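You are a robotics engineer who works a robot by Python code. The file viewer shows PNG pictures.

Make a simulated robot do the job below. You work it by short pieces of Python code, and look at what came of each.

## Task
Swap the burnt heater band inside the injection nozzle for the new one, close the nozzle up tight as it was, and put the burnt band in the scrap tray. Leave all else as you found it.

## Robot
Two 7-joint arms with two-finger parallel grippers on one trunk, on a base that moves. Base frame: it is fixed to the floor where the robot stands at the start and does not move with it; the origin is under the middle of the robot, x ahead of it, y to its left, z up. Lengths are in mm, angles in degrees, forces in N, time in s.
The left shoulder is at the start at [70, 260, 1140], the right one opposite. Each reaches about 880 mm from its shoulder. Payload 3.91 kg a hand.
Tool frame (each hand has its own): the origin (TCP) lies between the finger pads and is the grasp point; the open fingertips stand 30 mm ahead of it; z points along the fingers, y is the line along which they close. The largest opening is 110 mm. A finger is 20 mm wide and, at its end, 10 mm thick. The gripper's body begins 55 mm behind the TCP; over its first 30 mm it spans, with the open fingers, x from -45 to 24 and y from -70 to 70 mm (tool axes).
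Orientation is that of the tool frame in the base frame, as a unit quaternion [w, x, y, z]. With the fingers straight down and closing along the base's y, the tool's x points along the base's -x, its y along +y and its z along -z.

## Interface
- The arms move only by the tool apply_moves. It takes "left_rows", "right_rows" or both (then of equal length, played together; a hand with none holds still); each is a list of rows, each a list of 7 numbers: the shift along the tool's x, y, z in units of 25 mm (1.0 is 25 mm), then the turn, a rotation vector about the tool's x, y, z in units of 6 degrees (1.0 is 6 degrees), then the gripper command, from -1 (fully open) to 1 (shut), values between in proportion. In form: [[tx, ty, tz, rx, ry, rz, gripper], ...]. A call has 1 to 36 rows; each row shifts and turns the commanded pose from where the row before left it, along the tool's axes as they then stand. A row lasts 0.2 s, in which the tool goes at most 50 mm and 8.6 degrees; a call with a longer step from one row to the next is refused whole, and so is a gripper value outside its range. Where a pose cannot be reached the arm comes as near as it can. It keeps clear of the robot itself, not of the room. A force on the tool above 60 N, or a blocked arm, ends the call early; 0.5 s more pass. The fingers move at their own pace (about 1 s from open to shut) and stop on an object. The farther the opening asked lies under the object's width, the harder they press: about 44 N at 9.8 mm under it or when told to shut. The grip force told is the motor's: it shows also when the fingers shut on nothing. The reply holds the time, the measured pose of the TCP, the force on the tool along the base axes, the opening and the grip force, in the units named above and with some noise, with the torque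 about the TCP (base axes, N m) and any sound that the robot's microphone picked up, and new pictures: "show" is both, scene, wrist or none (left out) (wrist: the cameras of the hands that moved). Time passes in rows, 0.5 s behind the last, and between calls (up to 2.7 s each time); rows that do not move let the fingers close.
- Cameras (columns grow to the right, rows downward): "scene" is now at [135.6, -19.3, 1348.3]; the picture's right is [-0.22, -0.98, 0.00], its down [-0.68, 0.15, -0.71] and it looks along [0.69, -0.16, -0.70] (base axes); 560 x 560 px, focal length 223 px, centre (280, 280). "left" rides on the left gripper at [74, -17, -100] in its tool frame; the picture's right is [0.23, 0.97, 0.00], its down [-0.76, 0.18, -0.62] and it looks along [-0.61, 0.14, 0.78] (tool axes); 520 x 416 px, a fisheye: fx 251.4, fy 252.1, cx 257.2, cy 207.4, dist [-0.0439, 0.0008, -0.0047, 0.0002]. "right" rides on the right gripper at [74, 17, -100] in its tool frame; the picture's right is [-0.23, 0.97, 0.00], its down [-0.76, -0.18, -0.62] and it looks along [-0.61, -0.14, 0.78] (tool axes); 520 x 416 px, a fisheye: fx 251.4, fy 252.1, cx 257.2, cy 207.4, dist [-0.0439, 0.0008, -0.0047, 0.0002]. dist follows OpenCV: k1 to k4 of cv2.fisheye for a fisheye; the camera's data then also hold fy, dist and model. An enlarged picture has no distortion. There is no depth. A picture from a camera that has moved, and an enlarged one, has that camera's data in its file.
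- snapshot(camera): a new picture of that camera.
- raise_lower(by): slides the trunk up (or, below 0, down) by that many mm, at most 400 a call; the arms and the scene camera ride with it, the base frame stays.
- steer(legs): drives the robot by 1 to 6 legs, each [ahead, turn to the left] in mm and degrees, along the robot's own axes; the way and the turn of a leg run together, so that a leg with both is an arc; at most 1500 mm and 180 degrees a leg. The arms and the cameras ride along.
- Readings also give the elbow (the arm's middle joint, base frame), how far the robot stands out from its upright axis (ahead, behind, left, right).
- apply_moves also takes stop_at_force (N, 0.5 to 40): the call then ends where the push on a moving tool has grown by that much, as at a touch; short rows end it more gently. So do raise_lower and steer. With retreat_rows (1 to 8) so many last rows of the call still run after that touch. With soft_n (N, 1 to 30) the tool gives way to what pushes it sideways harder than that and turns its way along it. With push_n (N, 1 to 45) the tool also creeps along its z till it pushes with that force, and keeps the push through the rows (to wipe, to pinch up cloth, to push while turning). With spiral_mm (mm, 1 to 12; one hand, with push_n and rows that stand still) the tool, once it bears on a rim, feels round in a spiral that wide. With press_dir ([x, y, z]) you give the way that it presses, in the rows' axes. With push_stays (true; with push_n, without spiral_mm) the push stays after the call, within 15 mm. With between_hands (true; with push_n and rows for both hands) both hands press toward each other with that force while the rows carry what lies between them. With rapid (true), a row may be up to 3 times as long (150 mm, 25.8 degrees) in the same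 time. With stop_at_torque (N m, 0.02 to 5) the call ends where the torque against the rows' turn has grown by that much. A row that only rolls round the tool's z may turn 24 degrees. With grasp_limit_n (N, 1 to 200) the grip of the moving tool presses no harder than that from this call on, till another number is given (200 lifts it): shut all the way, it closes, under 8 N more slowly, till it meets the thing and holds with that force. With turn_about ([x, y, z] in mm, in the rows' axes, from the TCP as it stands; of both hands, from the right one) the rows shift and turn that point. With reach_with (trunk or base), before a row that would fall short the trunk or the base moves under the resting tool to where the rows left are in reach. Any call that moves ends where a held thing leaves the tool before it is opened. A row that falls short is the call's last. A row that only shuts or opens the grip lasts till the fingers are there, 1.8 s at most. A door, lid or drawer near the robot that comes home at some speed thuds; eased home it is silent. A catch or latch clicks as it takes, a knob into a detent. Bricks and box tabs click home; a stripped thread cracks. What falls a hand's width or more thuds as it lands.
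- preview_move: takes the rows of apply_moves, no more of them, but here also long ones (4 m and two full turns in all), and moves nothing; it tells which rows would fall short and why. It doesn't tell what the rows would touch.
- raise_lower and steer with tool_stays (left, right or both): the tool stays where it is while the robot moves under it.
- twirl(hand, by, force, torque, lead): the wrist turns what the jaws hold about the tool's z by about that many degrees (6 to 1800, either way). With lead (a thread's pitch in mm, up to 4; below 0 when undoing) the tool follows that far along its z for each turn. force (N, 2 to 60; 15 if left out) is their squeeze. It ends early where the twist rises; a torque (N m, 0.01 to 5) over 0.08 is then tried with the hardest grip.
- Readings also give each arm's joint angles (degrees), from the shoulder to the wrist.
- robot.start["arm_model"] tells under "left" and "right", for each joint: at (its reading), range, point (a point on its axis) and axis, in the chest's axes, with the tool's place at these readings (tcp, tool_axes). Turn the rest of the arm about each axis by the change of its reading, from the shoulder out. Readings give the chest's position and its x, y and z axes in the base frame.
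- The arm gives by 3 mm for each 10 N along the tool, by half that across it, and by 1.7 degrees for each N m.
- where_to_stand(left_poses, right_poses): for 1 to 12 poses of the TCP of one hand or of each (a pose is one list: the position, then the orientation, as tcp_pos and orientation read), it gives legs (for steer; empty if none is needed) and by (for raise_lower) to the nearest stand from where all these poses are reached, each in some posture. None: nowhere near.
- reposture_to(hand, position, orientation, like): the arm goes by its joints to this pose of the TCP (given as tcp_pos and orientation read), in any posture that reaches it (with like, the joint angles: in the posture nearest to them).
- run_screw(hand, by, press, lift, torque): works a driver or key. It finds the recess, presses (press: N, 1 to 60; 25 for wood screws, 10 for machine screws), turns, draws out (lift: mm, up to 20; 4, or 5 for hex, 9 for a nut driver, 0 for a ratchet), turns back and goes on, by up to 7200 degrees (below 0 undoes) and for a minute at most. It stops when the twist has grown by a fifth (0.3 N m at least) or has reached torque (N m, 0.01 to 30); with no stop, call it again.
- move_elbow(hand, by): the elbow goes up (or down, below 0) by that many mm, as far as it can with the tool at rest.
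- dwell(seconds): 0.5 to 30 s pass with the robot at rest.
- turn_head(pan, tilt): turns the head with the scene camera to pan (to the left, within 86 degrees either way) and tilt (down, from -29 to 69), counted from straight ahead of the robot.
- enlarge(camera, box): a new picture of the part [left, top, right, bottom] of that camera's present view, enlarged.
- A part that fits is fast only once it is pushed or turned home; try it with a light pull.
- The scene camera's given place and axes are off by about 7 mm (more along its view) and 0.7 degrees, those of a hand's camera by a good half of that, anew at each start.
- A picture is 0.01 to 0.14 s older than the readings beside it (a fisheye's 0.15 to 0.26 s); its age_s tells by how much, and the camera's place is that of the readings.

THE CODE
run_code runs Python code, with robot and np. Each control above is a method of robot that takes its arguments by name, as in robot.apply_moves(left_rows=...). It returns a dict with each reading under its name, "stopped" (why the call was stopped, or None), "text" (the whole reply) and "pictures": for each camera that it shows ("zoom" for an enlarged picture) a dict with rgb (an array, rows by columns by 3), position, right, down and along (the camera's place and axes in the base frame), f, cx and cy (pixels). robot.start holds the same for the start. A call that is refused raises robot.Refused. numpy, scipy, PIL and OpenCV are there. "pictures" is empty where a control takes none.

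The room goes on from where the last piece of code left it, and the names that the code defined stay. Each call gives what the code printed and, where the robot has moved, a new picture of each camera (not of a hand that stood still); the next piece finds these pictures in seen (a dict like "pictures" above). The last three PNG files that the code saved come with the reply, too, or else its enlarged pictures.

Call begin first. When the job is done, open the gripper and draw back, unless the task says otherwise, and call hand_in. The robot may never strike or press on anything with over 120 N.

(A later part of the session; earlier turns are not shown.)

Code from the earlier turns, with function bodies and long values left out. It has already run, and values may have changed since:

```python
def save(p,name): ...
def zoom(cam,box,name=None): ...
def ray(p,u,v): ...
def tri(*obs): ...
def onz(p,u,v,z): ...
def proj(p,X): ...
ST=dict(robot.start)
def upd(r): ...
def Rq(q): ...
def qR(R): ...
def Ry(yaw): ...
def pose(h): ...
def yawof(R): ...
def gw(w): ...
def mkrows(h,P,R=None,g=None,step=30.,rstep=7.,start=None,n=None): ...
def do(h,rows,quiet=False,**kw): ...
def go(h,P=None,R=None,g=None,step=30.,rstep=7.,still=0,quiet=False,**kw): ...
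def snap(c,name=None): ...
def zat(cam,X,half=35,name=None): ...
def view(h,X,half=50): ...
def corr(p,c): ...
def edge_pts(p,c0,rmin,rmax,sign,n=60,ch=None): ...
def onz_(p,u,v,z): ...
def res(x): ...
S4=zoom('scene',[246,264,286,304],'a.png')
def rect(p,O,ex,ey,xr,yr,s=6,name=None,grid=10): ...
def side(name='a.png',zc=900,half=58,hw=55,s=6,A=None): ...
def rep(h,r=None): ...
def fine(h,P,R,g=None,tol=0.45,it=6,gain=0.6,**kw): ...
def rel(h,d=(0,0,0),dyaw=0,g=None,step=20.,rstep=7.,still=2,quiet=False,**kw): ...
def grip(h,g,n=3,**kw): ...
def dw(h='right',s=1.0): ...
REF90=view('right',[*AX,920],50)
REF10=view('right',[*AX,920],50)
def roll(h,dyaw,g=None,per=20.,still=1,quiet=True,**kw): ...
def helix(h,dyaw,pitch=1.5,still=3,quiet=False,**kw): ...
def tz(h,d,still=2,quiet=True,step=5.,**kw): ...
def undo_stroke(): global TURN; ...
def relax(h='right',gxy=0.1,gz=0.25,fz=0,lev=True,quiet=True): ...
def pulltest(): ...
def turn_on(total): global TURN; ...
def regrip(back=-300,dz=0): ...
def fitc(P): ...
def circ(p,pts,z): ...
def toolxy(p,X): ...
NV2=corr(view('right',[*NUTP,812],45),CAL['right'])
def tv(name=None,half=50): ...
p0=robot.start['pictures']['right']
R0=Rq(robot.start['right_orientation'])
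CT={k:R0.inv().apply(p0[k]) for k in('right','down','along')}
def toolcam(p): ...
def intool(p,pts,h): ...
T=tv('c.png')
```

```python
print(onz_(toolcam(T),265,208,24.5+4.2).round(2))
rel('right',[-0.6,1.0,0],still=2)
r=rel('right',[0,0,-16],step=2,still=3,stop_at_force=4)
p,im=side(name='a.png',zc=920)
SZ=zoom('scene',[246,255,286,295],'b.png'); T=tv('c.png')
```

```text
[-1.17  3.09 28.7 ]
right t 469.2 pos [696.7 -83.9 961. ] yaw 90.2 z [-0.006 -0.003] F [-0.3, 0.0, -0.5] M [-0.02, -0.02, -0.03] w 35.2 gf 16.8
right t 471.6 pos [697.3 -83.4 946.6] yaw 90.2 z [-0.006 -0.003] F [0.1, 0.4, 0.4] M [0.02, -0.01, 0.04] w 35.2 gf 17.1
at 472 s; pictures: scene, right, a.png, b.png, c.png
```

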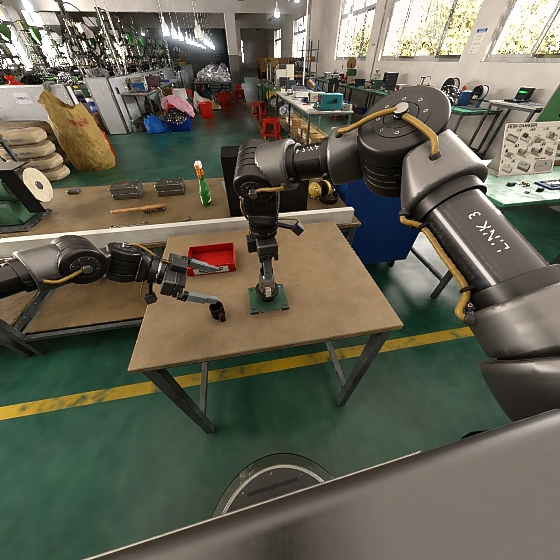

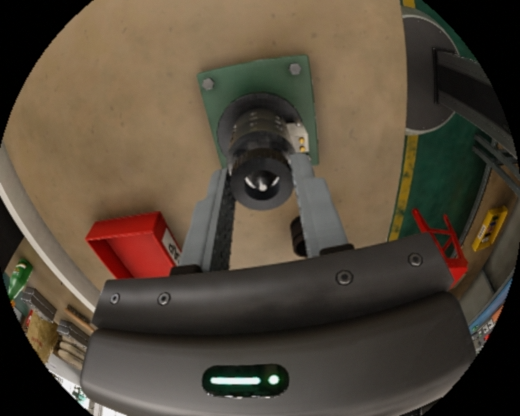

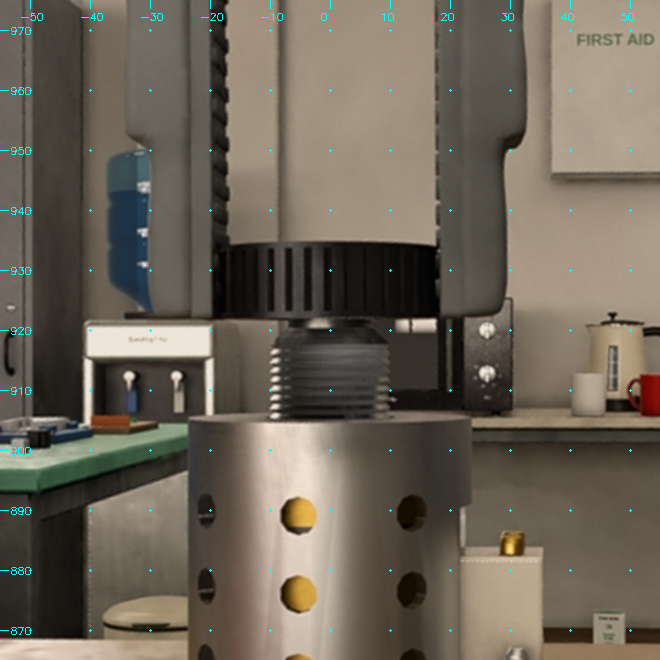

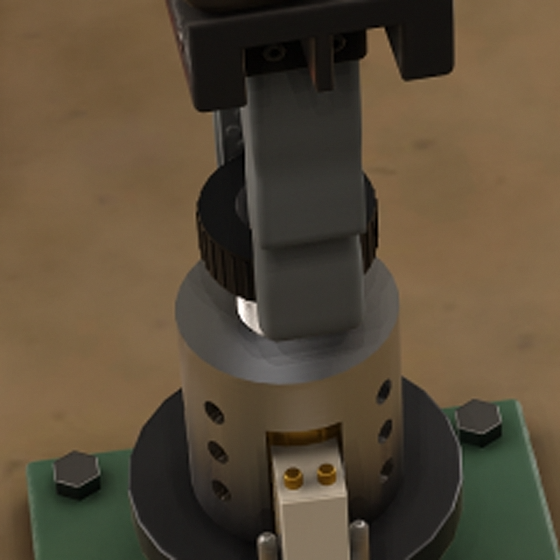

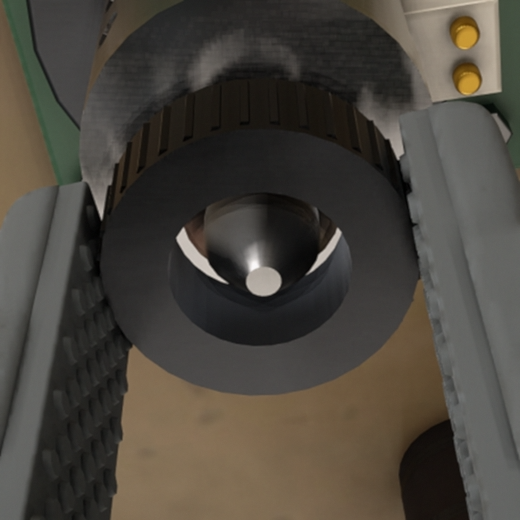

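```python
print(onz_(toolcam(T),263,282,24.5-11.2).round(2))
rel('right',[0,1.7,0],still=2)
r=rel('right',[0,0,-2],step=1,still=3,stop_at_force=4)
p,im=side(name='a.png',zc=920)
SZ=zoom('scene',[246,255,286,295],'b.png'); T=tv('c.png')
```

```text
[-1.24  2.54 13.3 ]
right t 472.8 pos [697.5 -82.7 945.6] yaw 90.2 z [-0.006 -0.003] F [-0.9, -0.2, -0.4] M [-0.02, 0.03, -0.02] w 35.2 gf 16.8
right t 474.0 pos [697.2 -81.2 943.5] yaw 90.2 z [-0.006 -0.003] F [0.3, 0.2, 0.0] M [-0.01, 0.0, 0.05] w 35.2 gf 16.7
at 475 s; pictures: scene, a.png, b.png, c.png
```

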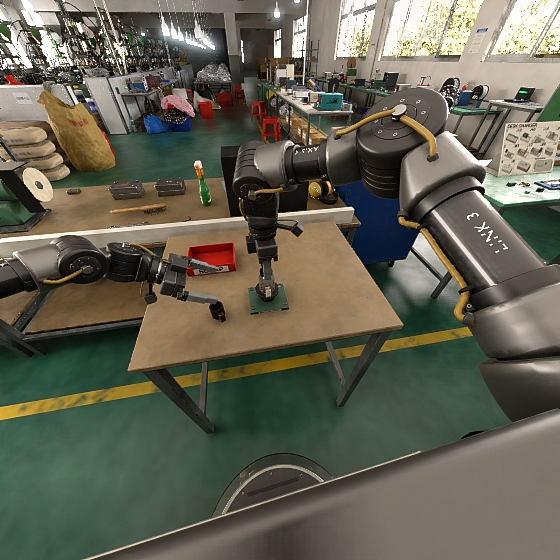

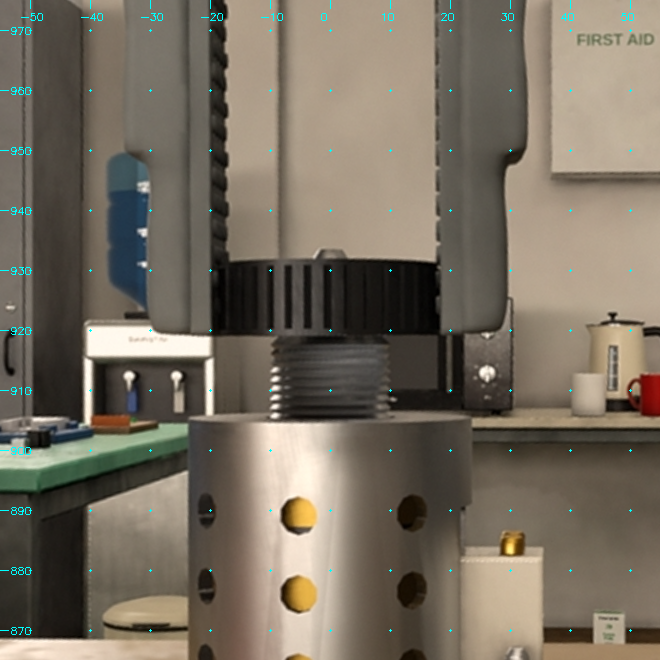

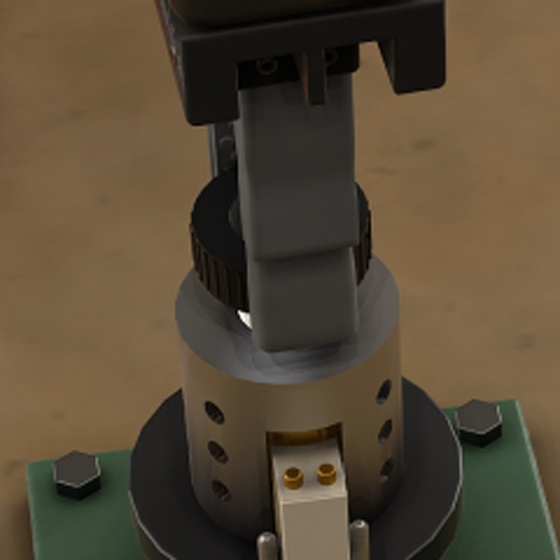

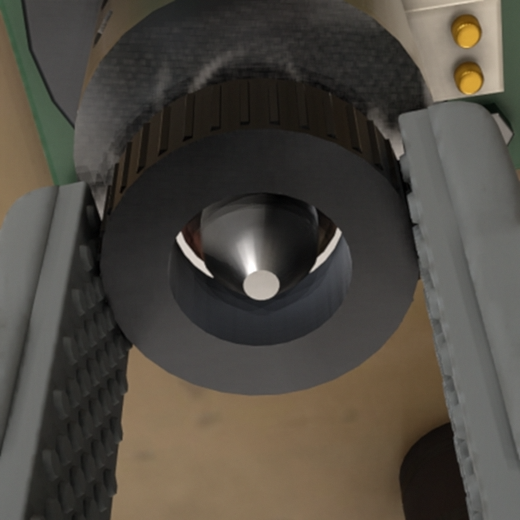

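```python
print(onz_(toolcam(T),261,285,24.5-13.8).round(2))
r=rel('right',[0,0,-12],step=0.8,still=3,stop_at_force=4)
dw()
p,im=side(name='a.png',zc=920); T=tv('c.png')
```

```text
[ 0.16  2.58 10.7 ]
right t 477.6 pos [697.5 -81.8 936.5] yaw 90.2 z [-0.004 -0.001] F [3.0, -0.4, 0.4] M [0.01, -0.04, -0.02] w 35.2 gf 17.1
   >> stopped in row 13 (right hand): the force on the tool changed by as much as was asked; the commanded pose now lies on the row's line, as far along as the tool got
right t 478.6 pos [697.5 -81.8 936.5] yaw 90.2 z [-0.004 -0.001] F [1.6, -1.3, 1.2] M [-0.02, -0.06, -0.01] w 35.2 gf 17.1
at 479 s; pictures: scene, right, a.png, c.png
```

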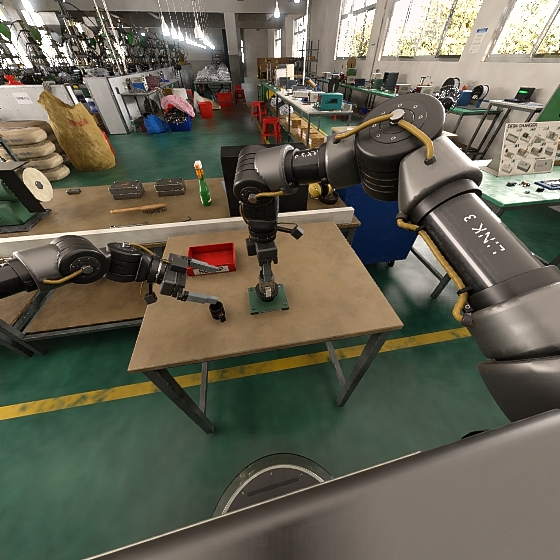

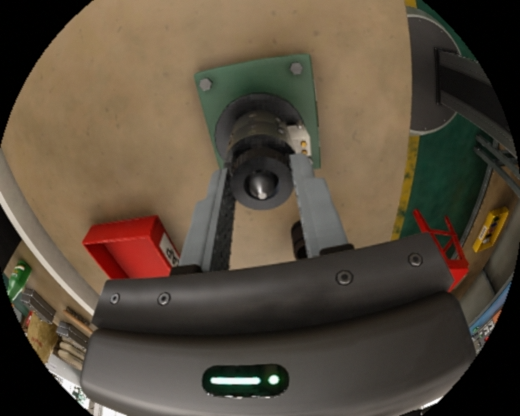

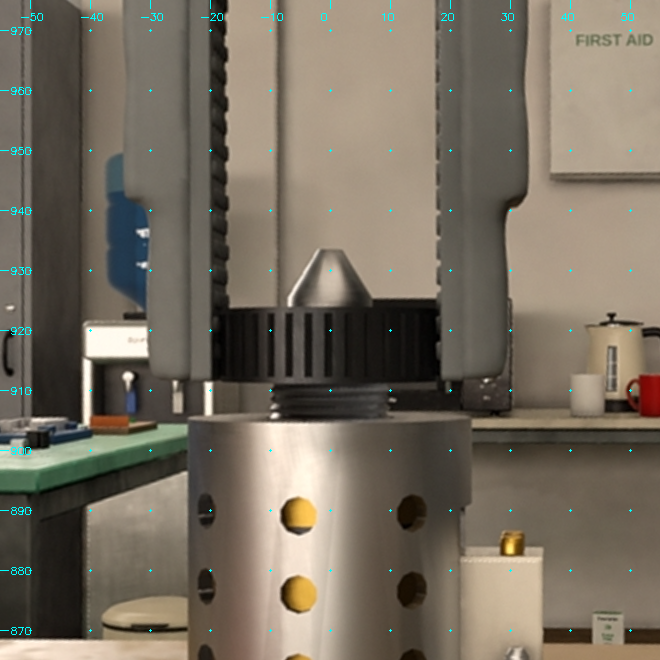

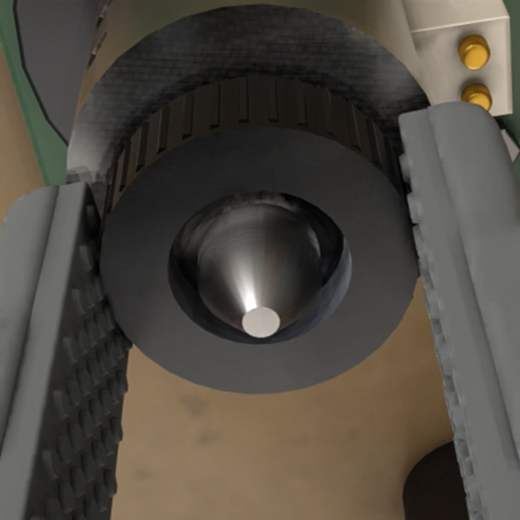

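```python
relax(gz=0.0,gxy=0.12)
r=helix('right',230,pitch=0.0); relax(gz=0.2,fz=2.5,quiet=False)
TIN=0
def screw(total,chunk=60,tq=0.3,fz=1.5):
    global TIN
    for i in range(int(round(total/chunk))):
        y0=yawof(pose('right')[1])
        r=helix('right',-chunk,quiet=True,stop_at_torque=tq)
        TIN+=(y0-yawof(pose('right')[1])+20)%360-20; print(round(TIN),end=' '); rep('right',r)
        if r['stopped']: return 'stop'
        relax(gz=0.12,fz=fz)
    return 'go on'
print(screw(300,fz=2.5))
p,im=side(name='a.png',zc=920)
```

```text
right t 486.3 pos [697.4 -82.  936.1] yaw -40.1 z [ 0.002 -0.001] F [-0.5, -0.4, 0.0] M [-0.04, 0.01, -0.07] w 34.5 gf 17.0
right t 487.2 pos [697.4 -82.  936.1] yaw -40.1 z [ 0.002 -0.001] F [-1.2, 0.0, 0.3] M [0.0, 0.02, -0.01] w 34.5 gf 16.9
60 right t 489.5 pos [697.1 -83.2 935.4] yaw -100.0 z [-0.002 -0.001] F [3.5, -1.2, 1.7] M [0.0, -0.01, 0.05] w 34.5 gf 16.6
120 right t 492.7 pos [697.2 -83.2 935.1] yaw -160.1 z [-0.004  0.001] F [-0.4, 0.0, -3.0] M [-0.02, -0.02, -0.02] w 34.5 gf 17.4
180 right t 495.9 pos [697.1 -83.2 934.9] yaw 140.2 z [-0.001 -0.004] F [-0.9, 0.4, -0.4] M [0.05, 0.01, -0.05] w 34.5 gf 16.4
240 right t 499.1 pos [696.6 -82.5 934.5] yaw 80.2 z [0. 0.] F [-0.9, 0.3, 0.5] M [-0.01, 0.0, -0.03] w 34.5 gf 16.9
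300 right t 502.3 pos [696.7 -82.5 934.3] yaw 19.9 z [-0.002 -0.002] F [-0.5, -0.3, -0.2] M [0.0, 0.0, 0.0] w 34.5 gf 16.8
go on
at 504 s; pictures: scene, right, a.png
```

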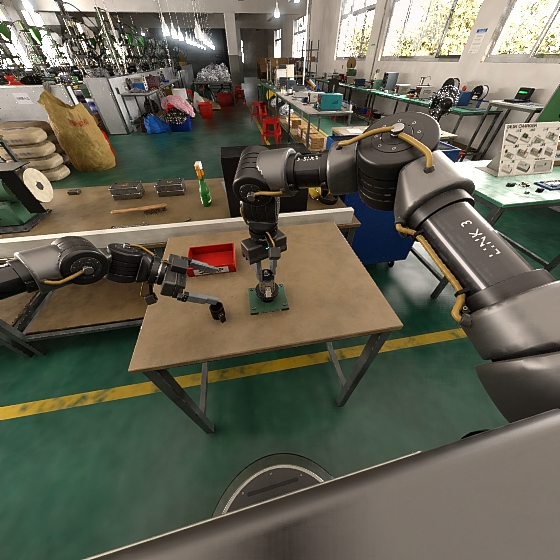

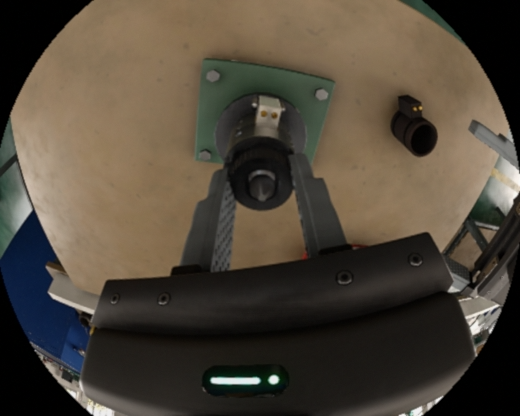

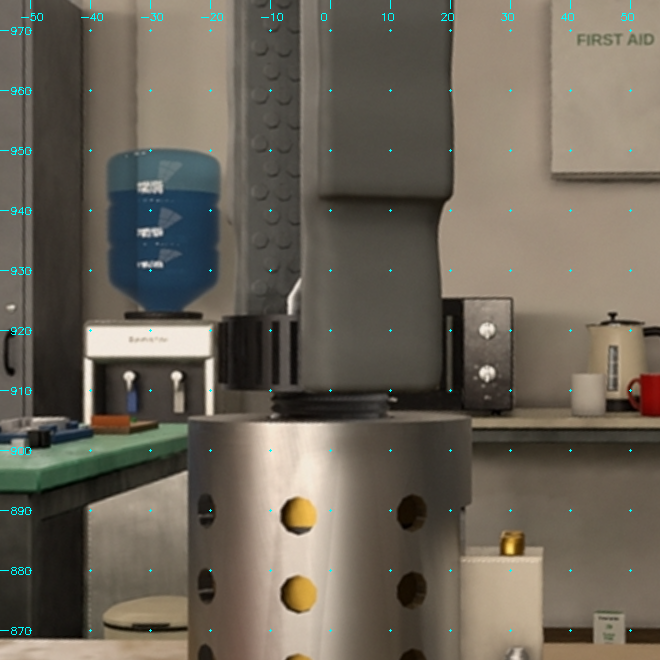

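```python
for k in range(3):
    relax(gz=0.25,fz=0)
    grip('right',gw(44),n=1,quiet=True); roll('right',300)
    if k==0: tz('right',2.2)
    grip('right',1,n=3,grasp_limit_n=25)
    s=screw(300,fz=0.5); print(s)
    if s=='stop': break
p,im=side(name='a.png',zc=920)
```

```text
right t 510.9 pos [697.9 -81.8 937.7] yaw -40.1 z [-0.004 -0.001] F [-0.3, -0.7, -0.3] M [0.01, 0.04, 0.01] w 34.2 gf 25.9
360 right t 513.2 pos [697.8 -81.9 937.5] yaw -100.1 z [0.    0.003] F [-2.0, -0.1, 0.0] M [0.01, -0.02, -0.02] w 34.2 gf 25.4
420 right t 516.4 pos [697.2 -81.7 936.1] yaw -160.0 z [0. 0.] F [-1.8, 0.6, -0.5] M [0.02, -0.04, -0.06] w 34.2 gf 26.0
480 right t 520.0 pos [697.2 -81.5 935.9] yaw 140.0 z [ 0.001 -0.003] F [-1.6, -0.7, 0.4] M [0.0, -0.02, -0.04] w 34.2 gf 25.9
540 right t 523.2 pos [697.3 -81.5 935.6] yaw 80.2 z [0. 0.] F [2.4, -1.7, 0.0] M [0.0, 0.01, -0.02] w 34.2 gf 26.0
600 right t 526.4 pos [696.4 -82.1 935.9] yaw 20.1 z [0. 0.] F [-1.3, -0.1, -0.2] M [0.06, -0.04, -0.07] w 34.2 gf 25.6
go on
right t 535.3 pos [698.2 -83.1 935.2] yaw -39.8 z [0.001 0.002] F [-0.3, 1.7, 0.6] M [0.01, 0.0, -0.01] w 34.1 gf 25.1
660 right t 537.6 pos [698.2 -83.  935. ] yaw -100.1 z [0.002 0.001] F [-1.0, -1.3, 0.2] M [0.0, -0.05, 0.02] w 34.1 gf 24.7
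720 right t 540.8 pos [698.1 -83.  934.7] yaw -159.7 z [ 0.006 -0.001] F [1.8, 2.8, 0.3] M [0.01, -0.03, 0.03] w 34.1 gf 25.1
780 right t 544.4 pos [697.4 -81.6 935.1] yaw 140.0 z [-0.004  0.001] F [-2.0, -0.1, 0.2] M [0.02, 0.01, -0.01] w 34.1 gf 24.7
840 right t 547.6 pos [697.2 -81.6 934.8] yaw 80.0 z [0. 0.] F [-2.4, -0.4, -0.2] M [-0.01, 0.0, 0.03] w 34.1 gf 25.2
900 right t 550.8 pos [697.1 -81.5 934.6] yaw 20.0 z [0.002 0.002] F [1.5, -0.3, -0.1] M [-0.1, -0.05, -0.04] w 34.1 gf 24.5
go on
right t 559.6 pos [697.5 -82.8 934.7] yaw -39.8 z [0. 0.] F [-0.2, 3.0, 1.2] M [0.03, 0.04, 0.03] w 34.3 gf 25.7
960 right t 561.9 pos [696.5 -82.7 934.7] yaw -100.0 z [-0.002 -0.001] F [-1.0, -0.5, 1.6] M [0.02, 0.01, 0.0] w 34.3 gf 25.5
1021 right t 565.1 pos [696.  -82.3 934.5] yaw -160.2 z [-0.     0.002] F [-1.7, 0.2, -0.6] M [0.0, 0.01, -0.02] w 34.3 gf 25.5
1080 right t 568.5 pos [697.3 -82.  934.4] yaw 140.1 z [-0.004 -0.001] F [-1.2, -0.4, 0.0] M [-0.03, -0.04, 0.0] w 34.3 gf 26.0
1141 right t 571.6 pos [697.8 -81.9 934.2] yaw 79.9 z [0. 0.] F [1.1, 4.6, -0.5] M [0.14, -0.02, 0.03] w 34.3 gf 25.0
1201 right t 574.8 pos [697.8 -81.7 933.4] yaw 19.9 z [0.004 0.001] F [1.6, -0.1, 0.5] M [0.17, 0.01, 0.0] w 34.3 gf 25.2
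go on
at 576 s; pictures: scene, a.png
```

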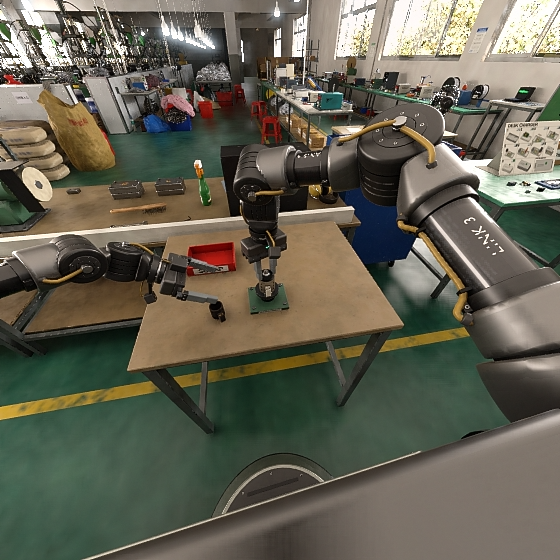

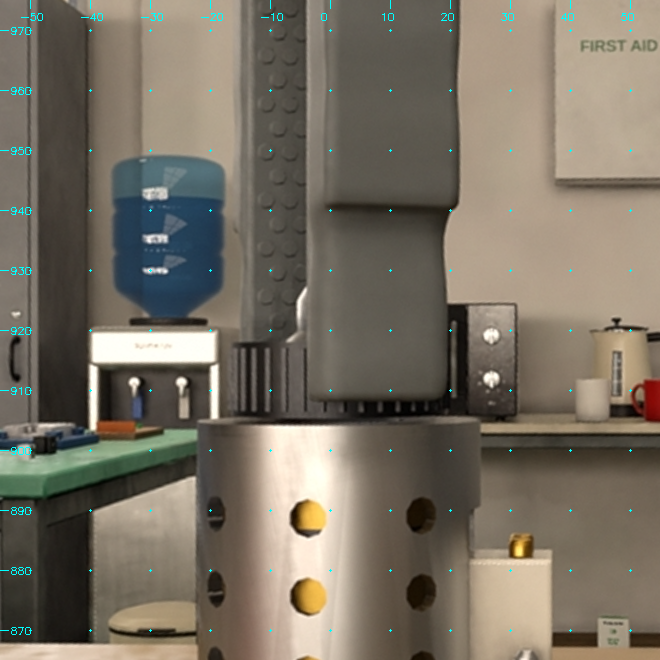

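```python
relax(gz=0.25,fz=0)
grip('right',gw(44),n=1,quiet=True); roll('right',300); tz('right',-0.5)
grip('right',1,n=3,grasp_limit_n=200); relax(gz=0.2,fz=0,quiet=False)
s=screw(180,chunk=45,tq=0.15,fz=0); print(s)
def creep(step,n,lim):
    global TIN
    for i in range(n):
        y0=yawof(pose('right')[1])
        r=helix('right',-step,quiet=True,still=4,stop_at_torque=0.25)
        TIN+=(y0-yawof(pose('right')[1])+20)%360-20; print(round(TIN,1),end=' '); rep('right',r)
        if r['stopped'] or ST['right_moment'][2]>lim: break
if s!='stop': creep(7,14,0.1)
p,im=side(name='a.png',zc=920)
```

```text
right t 583.2 pos [698.1 -82.7 934.2] yaw -40.1 z [ 0.001 -0.003] F [-2.0, -0.2, 0.8] M [-0.07, -0.13, 0.01] w 33.9 gf 44.2
right t 584.1 pos [698.1 -82.7 934.2] yaw -40.2 z [ 0.001 -0.003] F [1.4, -1.8, 0.4] M [0.02, 0.06, 0.02] w 33.9 gf 43.2
1245 right t 586.2 pos [698.  -82.8 934.1] yaw -84.9 z [-0.001 -0.001] F [-2.7, 0.2, -0.2] M [0.0, -0.06, 0.03] w 33.9 gf 43.9
1290 right t 588.9 pos [697.4 -82.6 933.5] yaw -129.9 z [-0.004 -0.002] F [2.2, -0.3, -0.1] M [-0.16, -0.07, -0.02] w 33.9 gf 43.9
1335 right t 592.2 pos [697.3 -82.5 933.3] yaw -175.0 z [-0.002  0.002] F [-2.3, 1.0, -0.8] M [-0.15, 0.03, -0.05] w 33.9 gf 44.0
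1380 right t 595.6 pos [697.3 -82.3 933.2] yaw 140.1 z [-0.004  0.001] F [-0.1, -0.3, -3.8] M [0.07, -0.03, -0.04] w 33.7 gf 43.6
go on
1387.9 right t 597.6 pos [697.3 -82.2 933.2] yaw 133.0 z [0.003 0.001] F [1.3, -1.6, 0.6] M [-0.06, -0.01, 0.0] w 33.7 gf 43.4
1394.6 right t 598.7 pos [697.3 -82.2 933.2] yaw 126.3 z [0.004 0.003] F [-2.0, 0.0, -3.4] M [-0.04, 0.02, 0.02] w 33.7 gf 44.4
1401.8 right t 599.8 pos [697.3 -82.2 933.2] yaw 119.1 z [ 0. -0.] F [-0.1, -0.6, -1.9] M [0.02, -0.06, 0.0] w 33.7 gf 43.8
1408.8 right t 600.9 pos [697.4 -82.1 933.1] yaw 112.0 z [0.001 0.002] F [0.3, -1.0, -1.3] M [0.0, 0.0, 0.0] w 33.7 gf 43.4
1415.7 right t 602.0 pos [697.4 -82.2 933.1] yaw 105.1 z [ 0.002 -0.001] F [2.1, 1.4, -0.2] M [0.06, 0.0, -0.03] w 33.7 gf 43.6
1422.7 right t 603.1 pos [697.4 -82.1 933.1] yaw 98.2 z [ 0. -0.] F [1.7, 0.0, -0.1] M [0.17, 0.02, 0.04] w 33.7 gf 44.0
1429.6 right t 604.2 pos [697.5 -82.1 933. ] yaw 91.3 z [ 0. -0.] F [1.7, -1.2, 0.6] M [0.05, 0.01, 0.02] w 33.7 gf 43.4
1436.7 right t 605.3 pos [697.5 -82.1 933. ] yaw 84.2 z [0. 0.] F [1.1, 1.8, -0.5] M [-0.06, 0.0, 0.12] w 33.7 gf 44.2
at 606 s; pictures: scene, right, a.png
```

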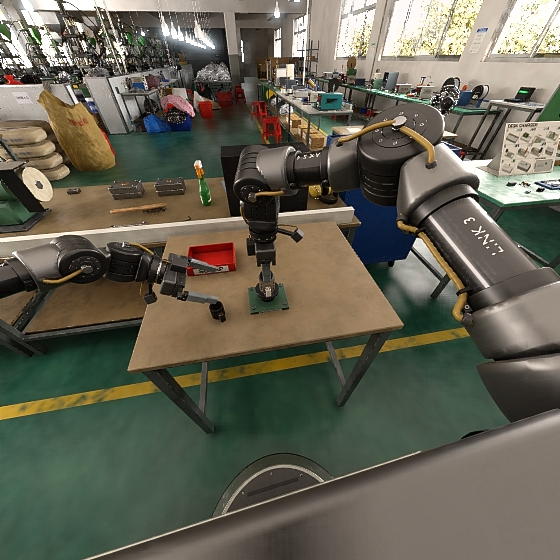

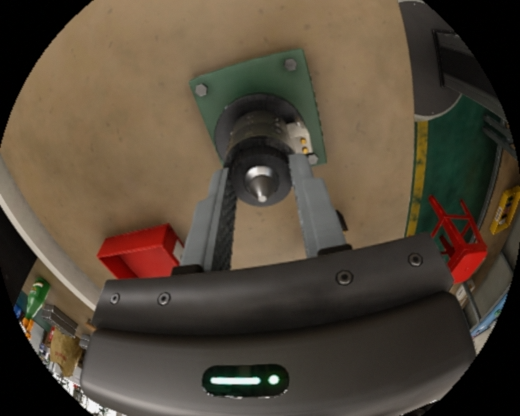

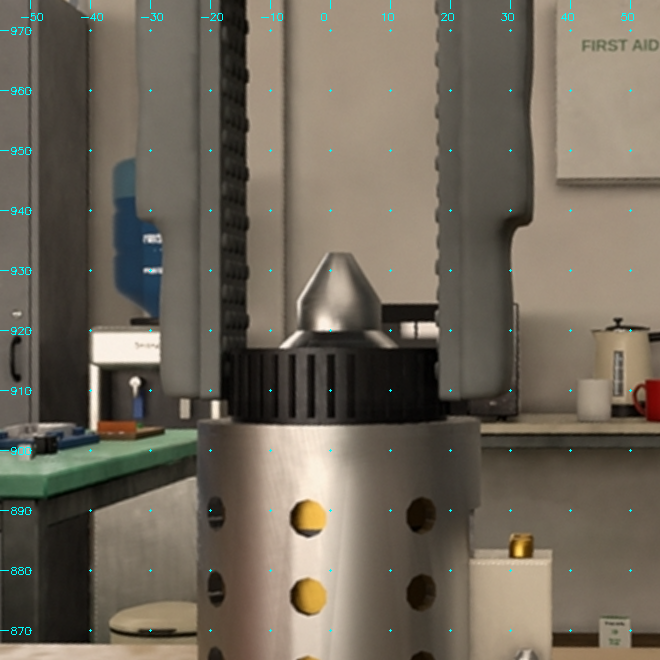

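```python
creep(2.5,14,0.33)
dw(s=1.5)
```

```text
1439.2 right t 607.3 pos [697.5 -82.1 933. ] yaw 81.6 z [ 0.003 -0.   ] F [5.1, -0.6, 0.7] M [-0.12, -0.08, -0.02] w 34.0 gf 43.7
1441.6 right t 608.8 pos [697.5 -82.1 933. ] yaw 79.3 z [ 0.001 -0.002] F [1.1, -0.3, 0.1] M [0.1, 0.08, 0.09] w 33.8 gf 43.6
1444.3 right t 609.9 pos [697.5 -82.1 933. ] yaw 76.6 z [0. 0.] F [4.6, -1.6, 0.1] M [0.09, 0.07, 0.11] w 34.0 gf 43.2
1446.4 right t 611.0 pos [697.5 -82.1 933. ] yaw 74.5 z [ 0.001 -0.002] F [4.0, -0.5, -0.7] M [-0.05, -0.05, 0.13] w 34.0 gf 43.3
1448.8 right t 612.1 pos [697.5 -82.1 933. ] yaw 72.0 z [ 0.001 -0.002] F [3.9, -1.8, -2.0] M [-0.1, -0.1, 0.19] w 34.0 gf 43.7
1451.4 right t 613.2 pos [697.6 -82.1 933. ] yaw 69.5 z [0.002 0.001] F [0.3, -0.7, -2.6] M [-0.05, -0.15, 0.2] w 34.0 gf 43.8
1453.7 right t 614.3 pos [697.6 -82.1 933. ] yaw 67.2 z [ 0.001 -0.002] F [1.8, -0.8, 0.4] M [-0.03, 0.01, 0.19] w 34.0 gf 43.9
1456.6 right t 615.8 pos [697.6 -82.1 933. ] yaw 64.3 z [0.002 0.001] F [1.6, -1.0, -0.4] M [0.04, -0.07, 0.11] w 34.0 gf 44.1
1458.9 right t 617.3 pos [697.6 -82.1 933. ] yaw 62.0 z [ 0.001 -0.002] F [0.8, -0.9, -1.2] M [-0.03, -0.01, 0.17] w 34.0 gf 43.4
1461.4 right t 618.8 pos [697.7 -82.1 933. ] yaw 59.5 z [-0.002 -0.001] F [1.4, -0.1, -1.7] M [0.14, 0.07, 0.18] w 34.0 gf 44.0
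1463.6 right t 620.3 pos [697.7 -82.1 933.1] yaw 57.2 z [-0.002 -0.001] F [0.7, -0.4, -1.1] M [0.02, -0.05, 0.31] w 34.0 gf 43.6
1466.1 right t 621.4 pos [697.7 -82.1 933.1] yaw 54.8 z [-0.004 -0.002] F [1.0, -1.1, -1.5] M [0.12, 0.02, 0.31] w 34.0 gf 43.5
1468.6 right t 622.9 pos [697.7 -82.1 933.1] yaw 52.2 z [-0.003  0.001] F [0.9, -1.3, -2.4] M [0.13, 0.01, 0.32] w 34.0 gf 43.7
1471.2 right t 624.6 pos [697.5 -82.2 933.2] yaw 49.6 z [ 0.003 -0.001] F [0.4, -1.2, -2.5] M [0.0, -0.09, 0.23] w 34.0 gf 43.5
right t 626.1 pos [697.6 -82.2 933.2] yaw 49.4 z [ 0.003 -0.003] F [0.8, -0.9, -2.4] M [-0.1, 0.01, 0.23] w 34.0 gf 44.2
at 626 s; pictures: scene, right
```

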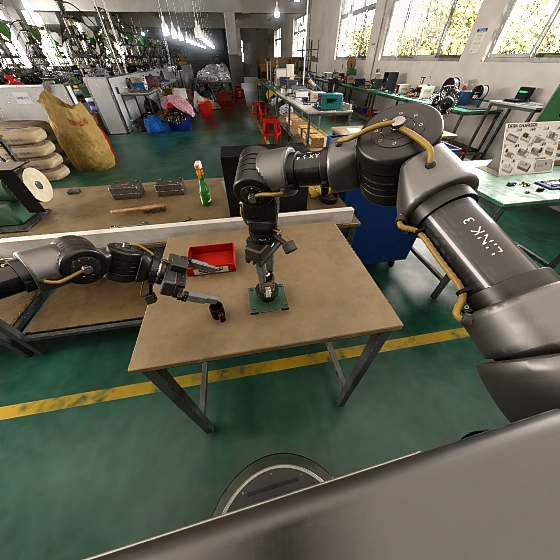

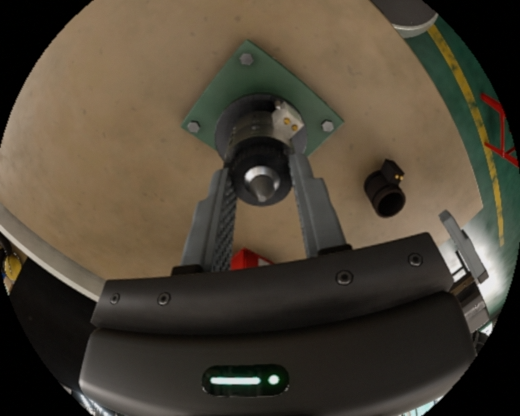

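```python
yt=yawof(pose('right')[1]); print(yt)
for i in range(10):
    rel('right',dyaw=0.6 if i<6 else 2,still=3)
```

```text
49.43820615926757
right t 627.0 pos [697.5 -82.2 933.2] yaw 49.4 z [ 0.003 -0.003] F [3.0, -1.2, -2.1] M [0.13, -0.01, 0.02] w 34.0 gf 44.0
right t 627.9 pos [697.5 -82.2 933.2] yaw 49.8 z [ 0.003 -0.001] F [2.9, 0.4, -0.8] M [0.0, -0.02, -0.12] w 34.0 gf 44.0
right t 628.8 pos [697.4 -82.3 933.2] yaw 50.3 z [ 0.005 -0.002] F [3.3, -1.0, -0.2] M [0.06, 0.06, -0.19] w 34.0 gf 43.9
right t 629.7 pos [697.3 -82.4 933.2] yaw 50.8 z [0.004 0.002] F [2.5, -0.8, 0.3] M [0.06, 0.05, -0.29] w 33.8 gf 43.6
right t 630.6 pos [697.3 -82.5 933.2] yaw 51.2 z [0.006 0.001] F [2.9, -1.0, 0.9] M [-0.04, -0.13, -0.23] w 33.8 gf 43.6
right t 631.5 pos [697.2 -82.6 933.2] yaw 52.1 z [0.004 0.002] F [2.9, -0.4, -0.1] M [0.07, 0.09, -0.34] w 34.2 gf 43.6
right t 632.4 pos [697.2 -82.6 933.2] yaw 53.7 z [0.006 0.001] F [4.0, -0.1, -0.1] M [0.05, 0.04, -0.31] w 34.2 gf 43.7
right t 633.3 pos [697.2 -82.7 933.2] yaw 55.9 z [0.005 0.003] F [3.4, -2.3, 1.0] M [0.01, 0.03, -0.38] w 34.2 gf 44.2
right t 634.2 pos [697.2 -82.7 933.2] yaw 57.9 z [0.007 0.004] F [3.2, -0.9, -2.1] M [-0.06, -0.09, -0.21] w 34.2 gf 44.0
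right t 635.1 pos [697.3 -82.7 933.3] yaw 60.0 z [0.006 0.001] F [-0.3, -2.9, -2.6] M [-0.03, -0.04, -0.28] w 34.2 gf 44.1
at 635 s; pictures: scene, right
```

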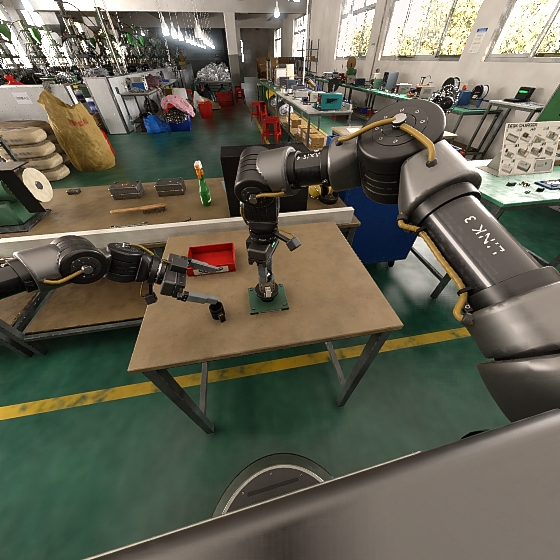

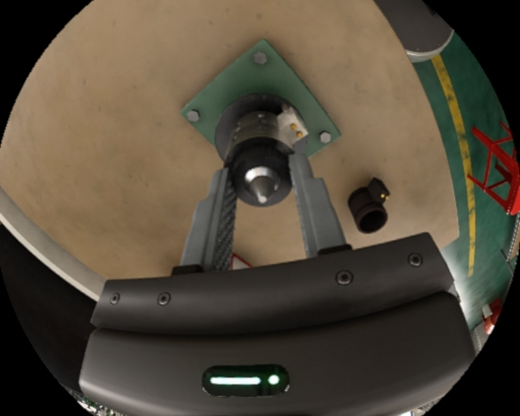

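```python
relax(gz=0.2,fz=0)
creep(3,3,0.5)
dw()
rel('right',dyaw=0.4,still=2)
grip('right',gw(42),n=2); grip('right',gw(60),n=2)
rel('right',[0,0,30],step=6,still=0)
rel('right',[0,0,50],step=20,still=2)
p,im=side(name='a.png',zc=895)
zoom('scene',[246,264,286,304],'b.png'); save(S4,'c.png')
```

```text
1472.5 right t 637.1 pos [697.4 -82.5 933.3] yaw 58.9 z [-0.003  0.001] F [2.1, -1.4, -0.1] M [0.0, 0.02, -0.28] w 34.0 gf 43.7
   >> stopped in row 2 (right hand): the torque grew by the amount asked; the commanded pose is now the measured one
right t 638.1 pos [697.4 -82.5 933.3] yaw 59.2 z [0. 0.] F [2.5, -0.5, 0.1] M [0.06, 0.1, -0.17] w 34.0 gf 43.9
right t 638.7 pos [697.4 -82.4 933.3] yaw 59.2 z [0. 0.] F [3.3, -1.5, 0.1] M [0.1, 0.04, -0.26] w 34.0 gf 43.6
right t 640.4 pos [698.1 -82.5 932.2] yaw 59.6 z [ 0.001 -0.002] F [1.1, -0.2, -0.2] M [0.0, 0.0, 0.0] w 42.0 gf 0.1
right t 641.4 pos [698.2 -81.7 934. ] yaw 59.6 z [ 0.001 -0.002] F [0.4, -0.6, 0.8] M [0.01, 0.0, -0.01] w 59.8 gf 0.2
right t 642.7 pos [697.  -82.4 963.3] yaw 59.6 z [ 0.003 -0.001] F [0.3, 0.6, -0.7] M [0.02, -0.01, -0.01] w 59.8 gf 0.0
right t 643.8 pos [ 695.8  -82.7 1011.3] yaw 59.6 z [ 0.001 -0.002] F [0.4, -0.4, 0.4] M [-0.01, -0.01, 0.0] w 59.8 gf 0.0
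at 644 s; pictures: scene, right, a.png, b.png, c.png
```

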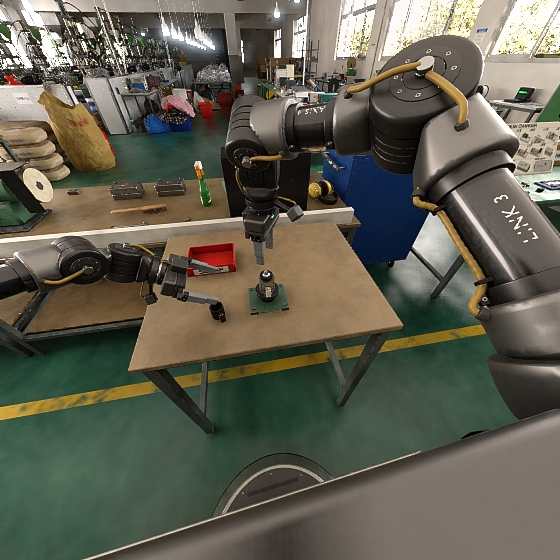

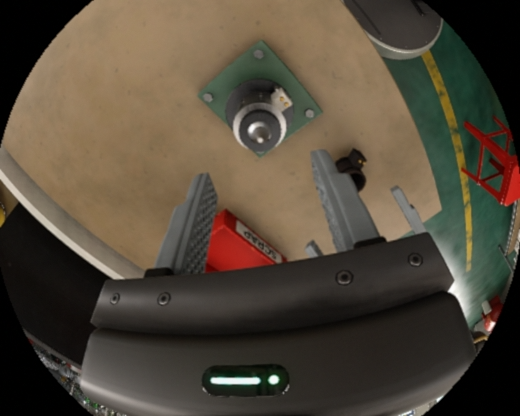

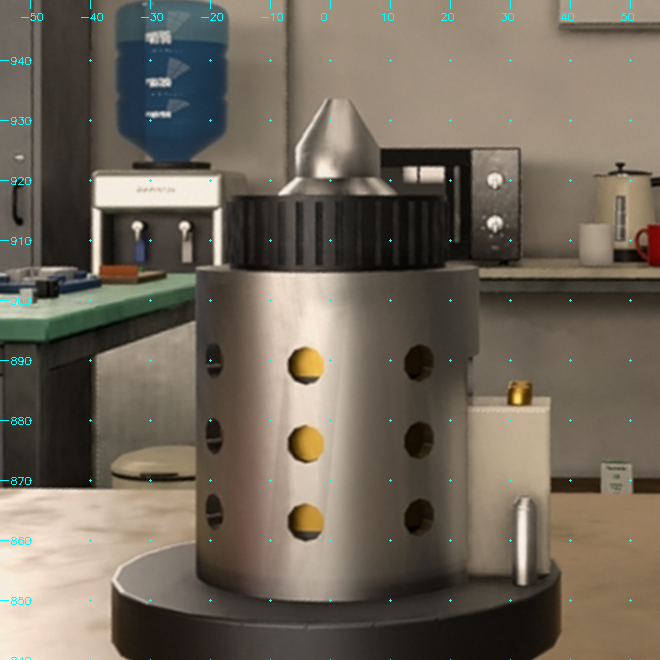

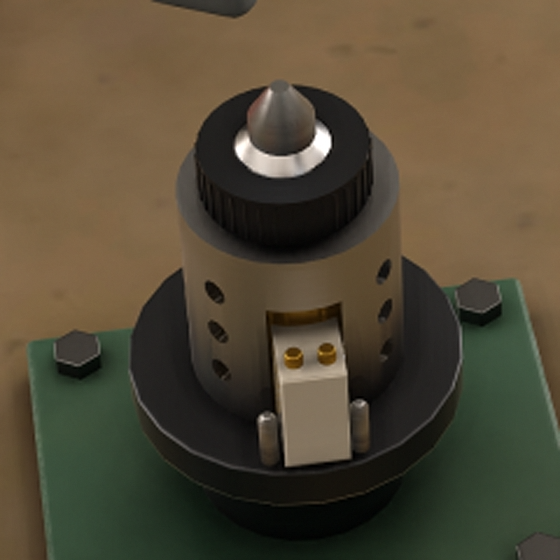

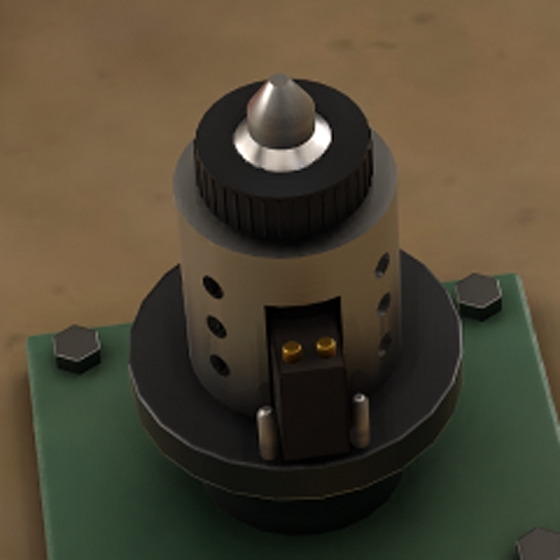

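```python
rel('right',[0,0,-50],step=15,still=1)
r=rel('right',[0,0,-30],step=4,still=3,stop_at_force=5)
p,im=side(name='a.png',zc=920)
grip('right',1,n=3,grasp_limit_n=200); relax(gz=0.2,fz=0,quiet=False)
y0=yawof(pose('right')[1])
if 33<ST['right_gripper_width']<36:
    for i in range(4):
        r=helix('right',-2.7,still=4,stop_at_torque=0.6)
        if r['stopped'] or ST['right_moment'][2]>0.45: break
print(y0-yawof(pose('right')[1]))
p,im=side(name='b.png',zc=920)
```

```text
right t 645.7 pos [696.1 -82.3 962.6] yaw 59.6 z [ 0.001 -0.002] F [-0.5, -0.3, 0.3] M [-0.04, -0.05, -0.01] w 59.8 gf 0.1
right t 648.0 pos [694.8 -81.8 932.6] yaw 59.6 z [ 0.001 -0.002] F [-0.5, -0.4, 1.0] M [0.0, 0.0, 0.01] w 59.8 gf 0.1
right t 649.7 pos [697.2 -82.1 932.4] yaw 59.6 z [ 0.003 -0.001] F [3.3, -1.1, 0.1] M [-0.02, -0.06, -0.05] w 33.7 gf 44.6
right t 650.6 pos [697.2 -82.1 932.4] yaw 59.6 z [ 0.003 -0.001] F [-0.4, 0.5, 0.7] M [-0.06, -0.14, -0.03] w 33.7 gf 44.3
right t 652.1 pos [697.3 -81.9 932.4] yaw 57.6 z [ 0.001 -0.002] F [0.1, -0.6, 0.6] M [0.0, 0.02, 0.21] w 33.7 gf 43.8
right t 653.2 pos [697.2 -82.  932.4] yaw 55.3 z [0.004 0.002] F [3.4, 1.7, 1.0] M [-0.01, -0.07, 0.28] w 33.9 gf 44.0
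right t 654.3 pos [697.2 -82.  932.4] yaw 52.6 z [ 0.004 -0.   ] F [0.3, 0.0, 0.6] M [0.05, -0.01, 0.31] w 33.9 gf 44.4
right t 655.4 pos [697.2 -82.1 932.4] yaw 49.8 z [ 0.003 -0.001] F [0.7, 2.3, 0.4] M [-0.03, -0.06, 0.43] w 33.9 gf 43.4
9.790817364887197
at 656 s; pictures: scene, right, a.png, b.png
```

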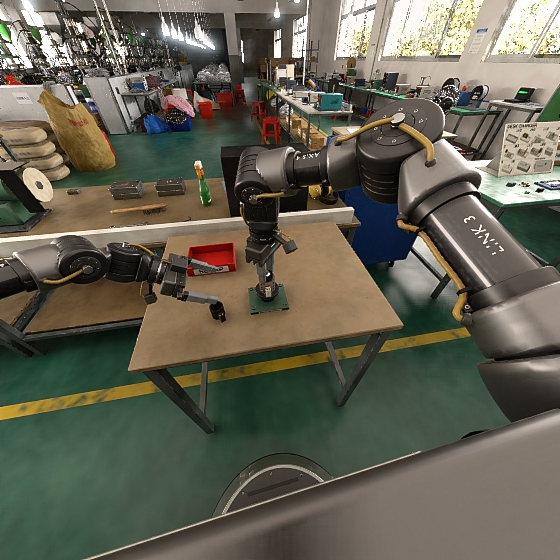

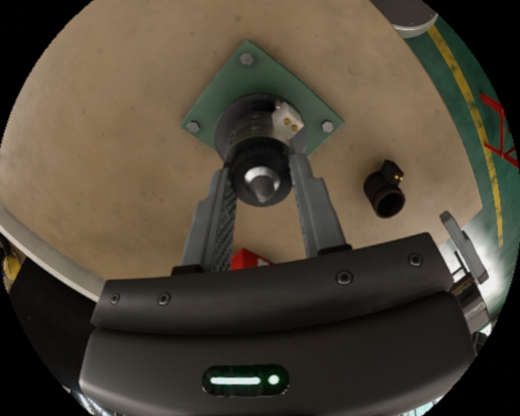

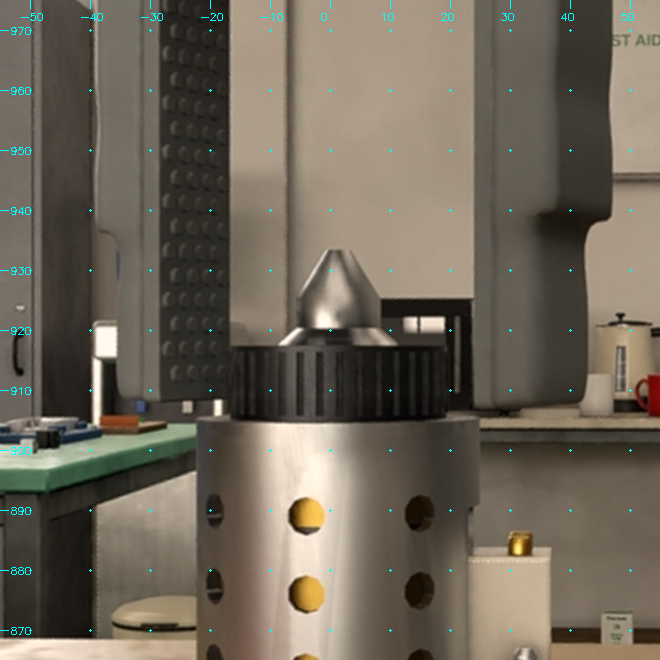

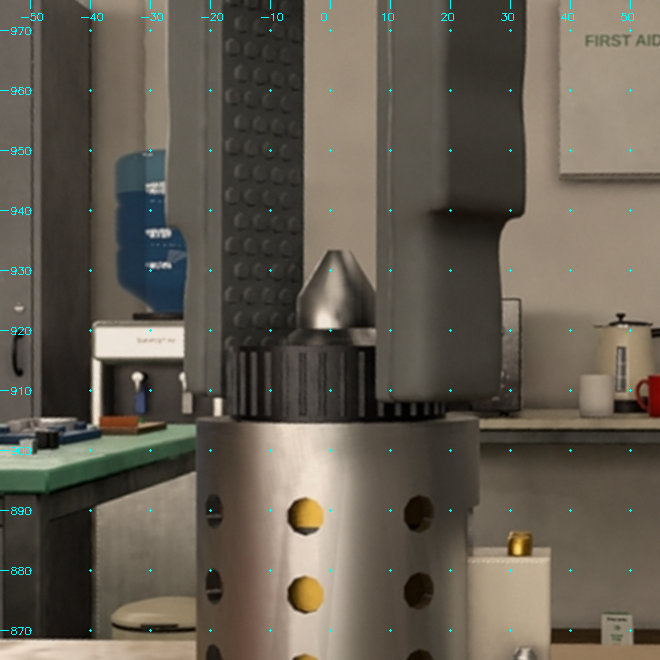

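```python
grip('right',gw(42),n=2); grip('right',gw(60),n=2)
rel('right',[0,0,30],step=6,still=0)
rel('right',[0,0,70],step=20,still=1)
go('right',[560,-330,1040],Ry(30),g=-1,step=30,still=1)
go('left',[671,90,960],Ry(0),g=gw(70),step=25,still=1)
go('left',[671,75,915],Ry(0),step=15,still=3)
print(ST['left_joint angles'])
def lview(X,half):
    return view('left',X,half)
LB=lview([671,75,830],55); save(LB,'a.png')
print(robot.preview_move(left_rows=mkrows('left',[905,90,920],Ry(0),step=60)+mkrows('left',[905,90,845],Ry(0),step=60,start=(np.array([905.,90,920]),Ry(0))))['text'])
print(robot.where_to_stand(left_poses=[[905,90,845,0,0,1,0],[905,90,930,0,0,1,0]])['text'])
TS2=zoom('scene',[180,230,244,294],'b.png')
```

```text
right t 656.9 pos [697.9 -82.9 933.8] yaw 49.0 z [ 0.003 -0.001] F [0.4, -0.6, 0.6] M [-0.01, 0.0, -0.03] w 42.1 gf 0.1
right t 657.9 pos [697.8 -82.6 932.3] yaw 49.2 z [0.002 0.001] F [-0.2, -0.8, -1.1] M [-0.04, 0.0, 0.06] w 59.7 gf 0.1
right t 659.3 pos [698.6 -82.5 963.5] yaw 49.2 z [0.002 0.001] F [0.3, -0.4, 1.0] M [-0.04, 0.02, 0.01] w 59.7 gf 0.1
right t 660.7 pos [ 698.   -83.2 1032. ] yaw 49.0 z [ 0.003 -0.001] F [-0.3, -0.4, -0.2] M [0.01, -0.04, -0.01] w 59.7 gf 0.1
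right t 663.4 pos [ 561.8 -328.3 1042. ] yaw 30.0 z [-0.001 -0.004] F [-0.7, 0.2, -0.2] M [-0.01, 0.02, 0.02] w 109.9 gf 0.1
left t 667.0 pos [669.1  90.4 959.2] yaw -0.0 z [0. 0.] F [-0.5, -0.4, 0.1] M [-0.02, -0.01, -0.01] w 70.2 gf 0.0
left t 668.4 pos [673.1  75.3 913.7] yaw -0.1 z [0. 0.] F [-0.9, 0.0, -0.4] M [0.04, -0.04, 0.01] w 70.2 gf 0.1
[106.6, 5.2, -113.4, 80.2, -71.1, 19.9, 164.9]
left hand would fall short: row 3, 4, 5, 6 (row 3: joint 3 at its end (1 is at the shoulder); short by 58.0 mm and 0.0 degrees; no clear posture reaches the last pose from here; it does with the base 200.0 mm ahead and 0.0 to the left; with reach_with the robot looks for a place from which the rows are in reach)
legs: [[225.0, 0.0]]
by: 0.0
at 668 s; pictures: scene, right, left, a.png, b.png
```

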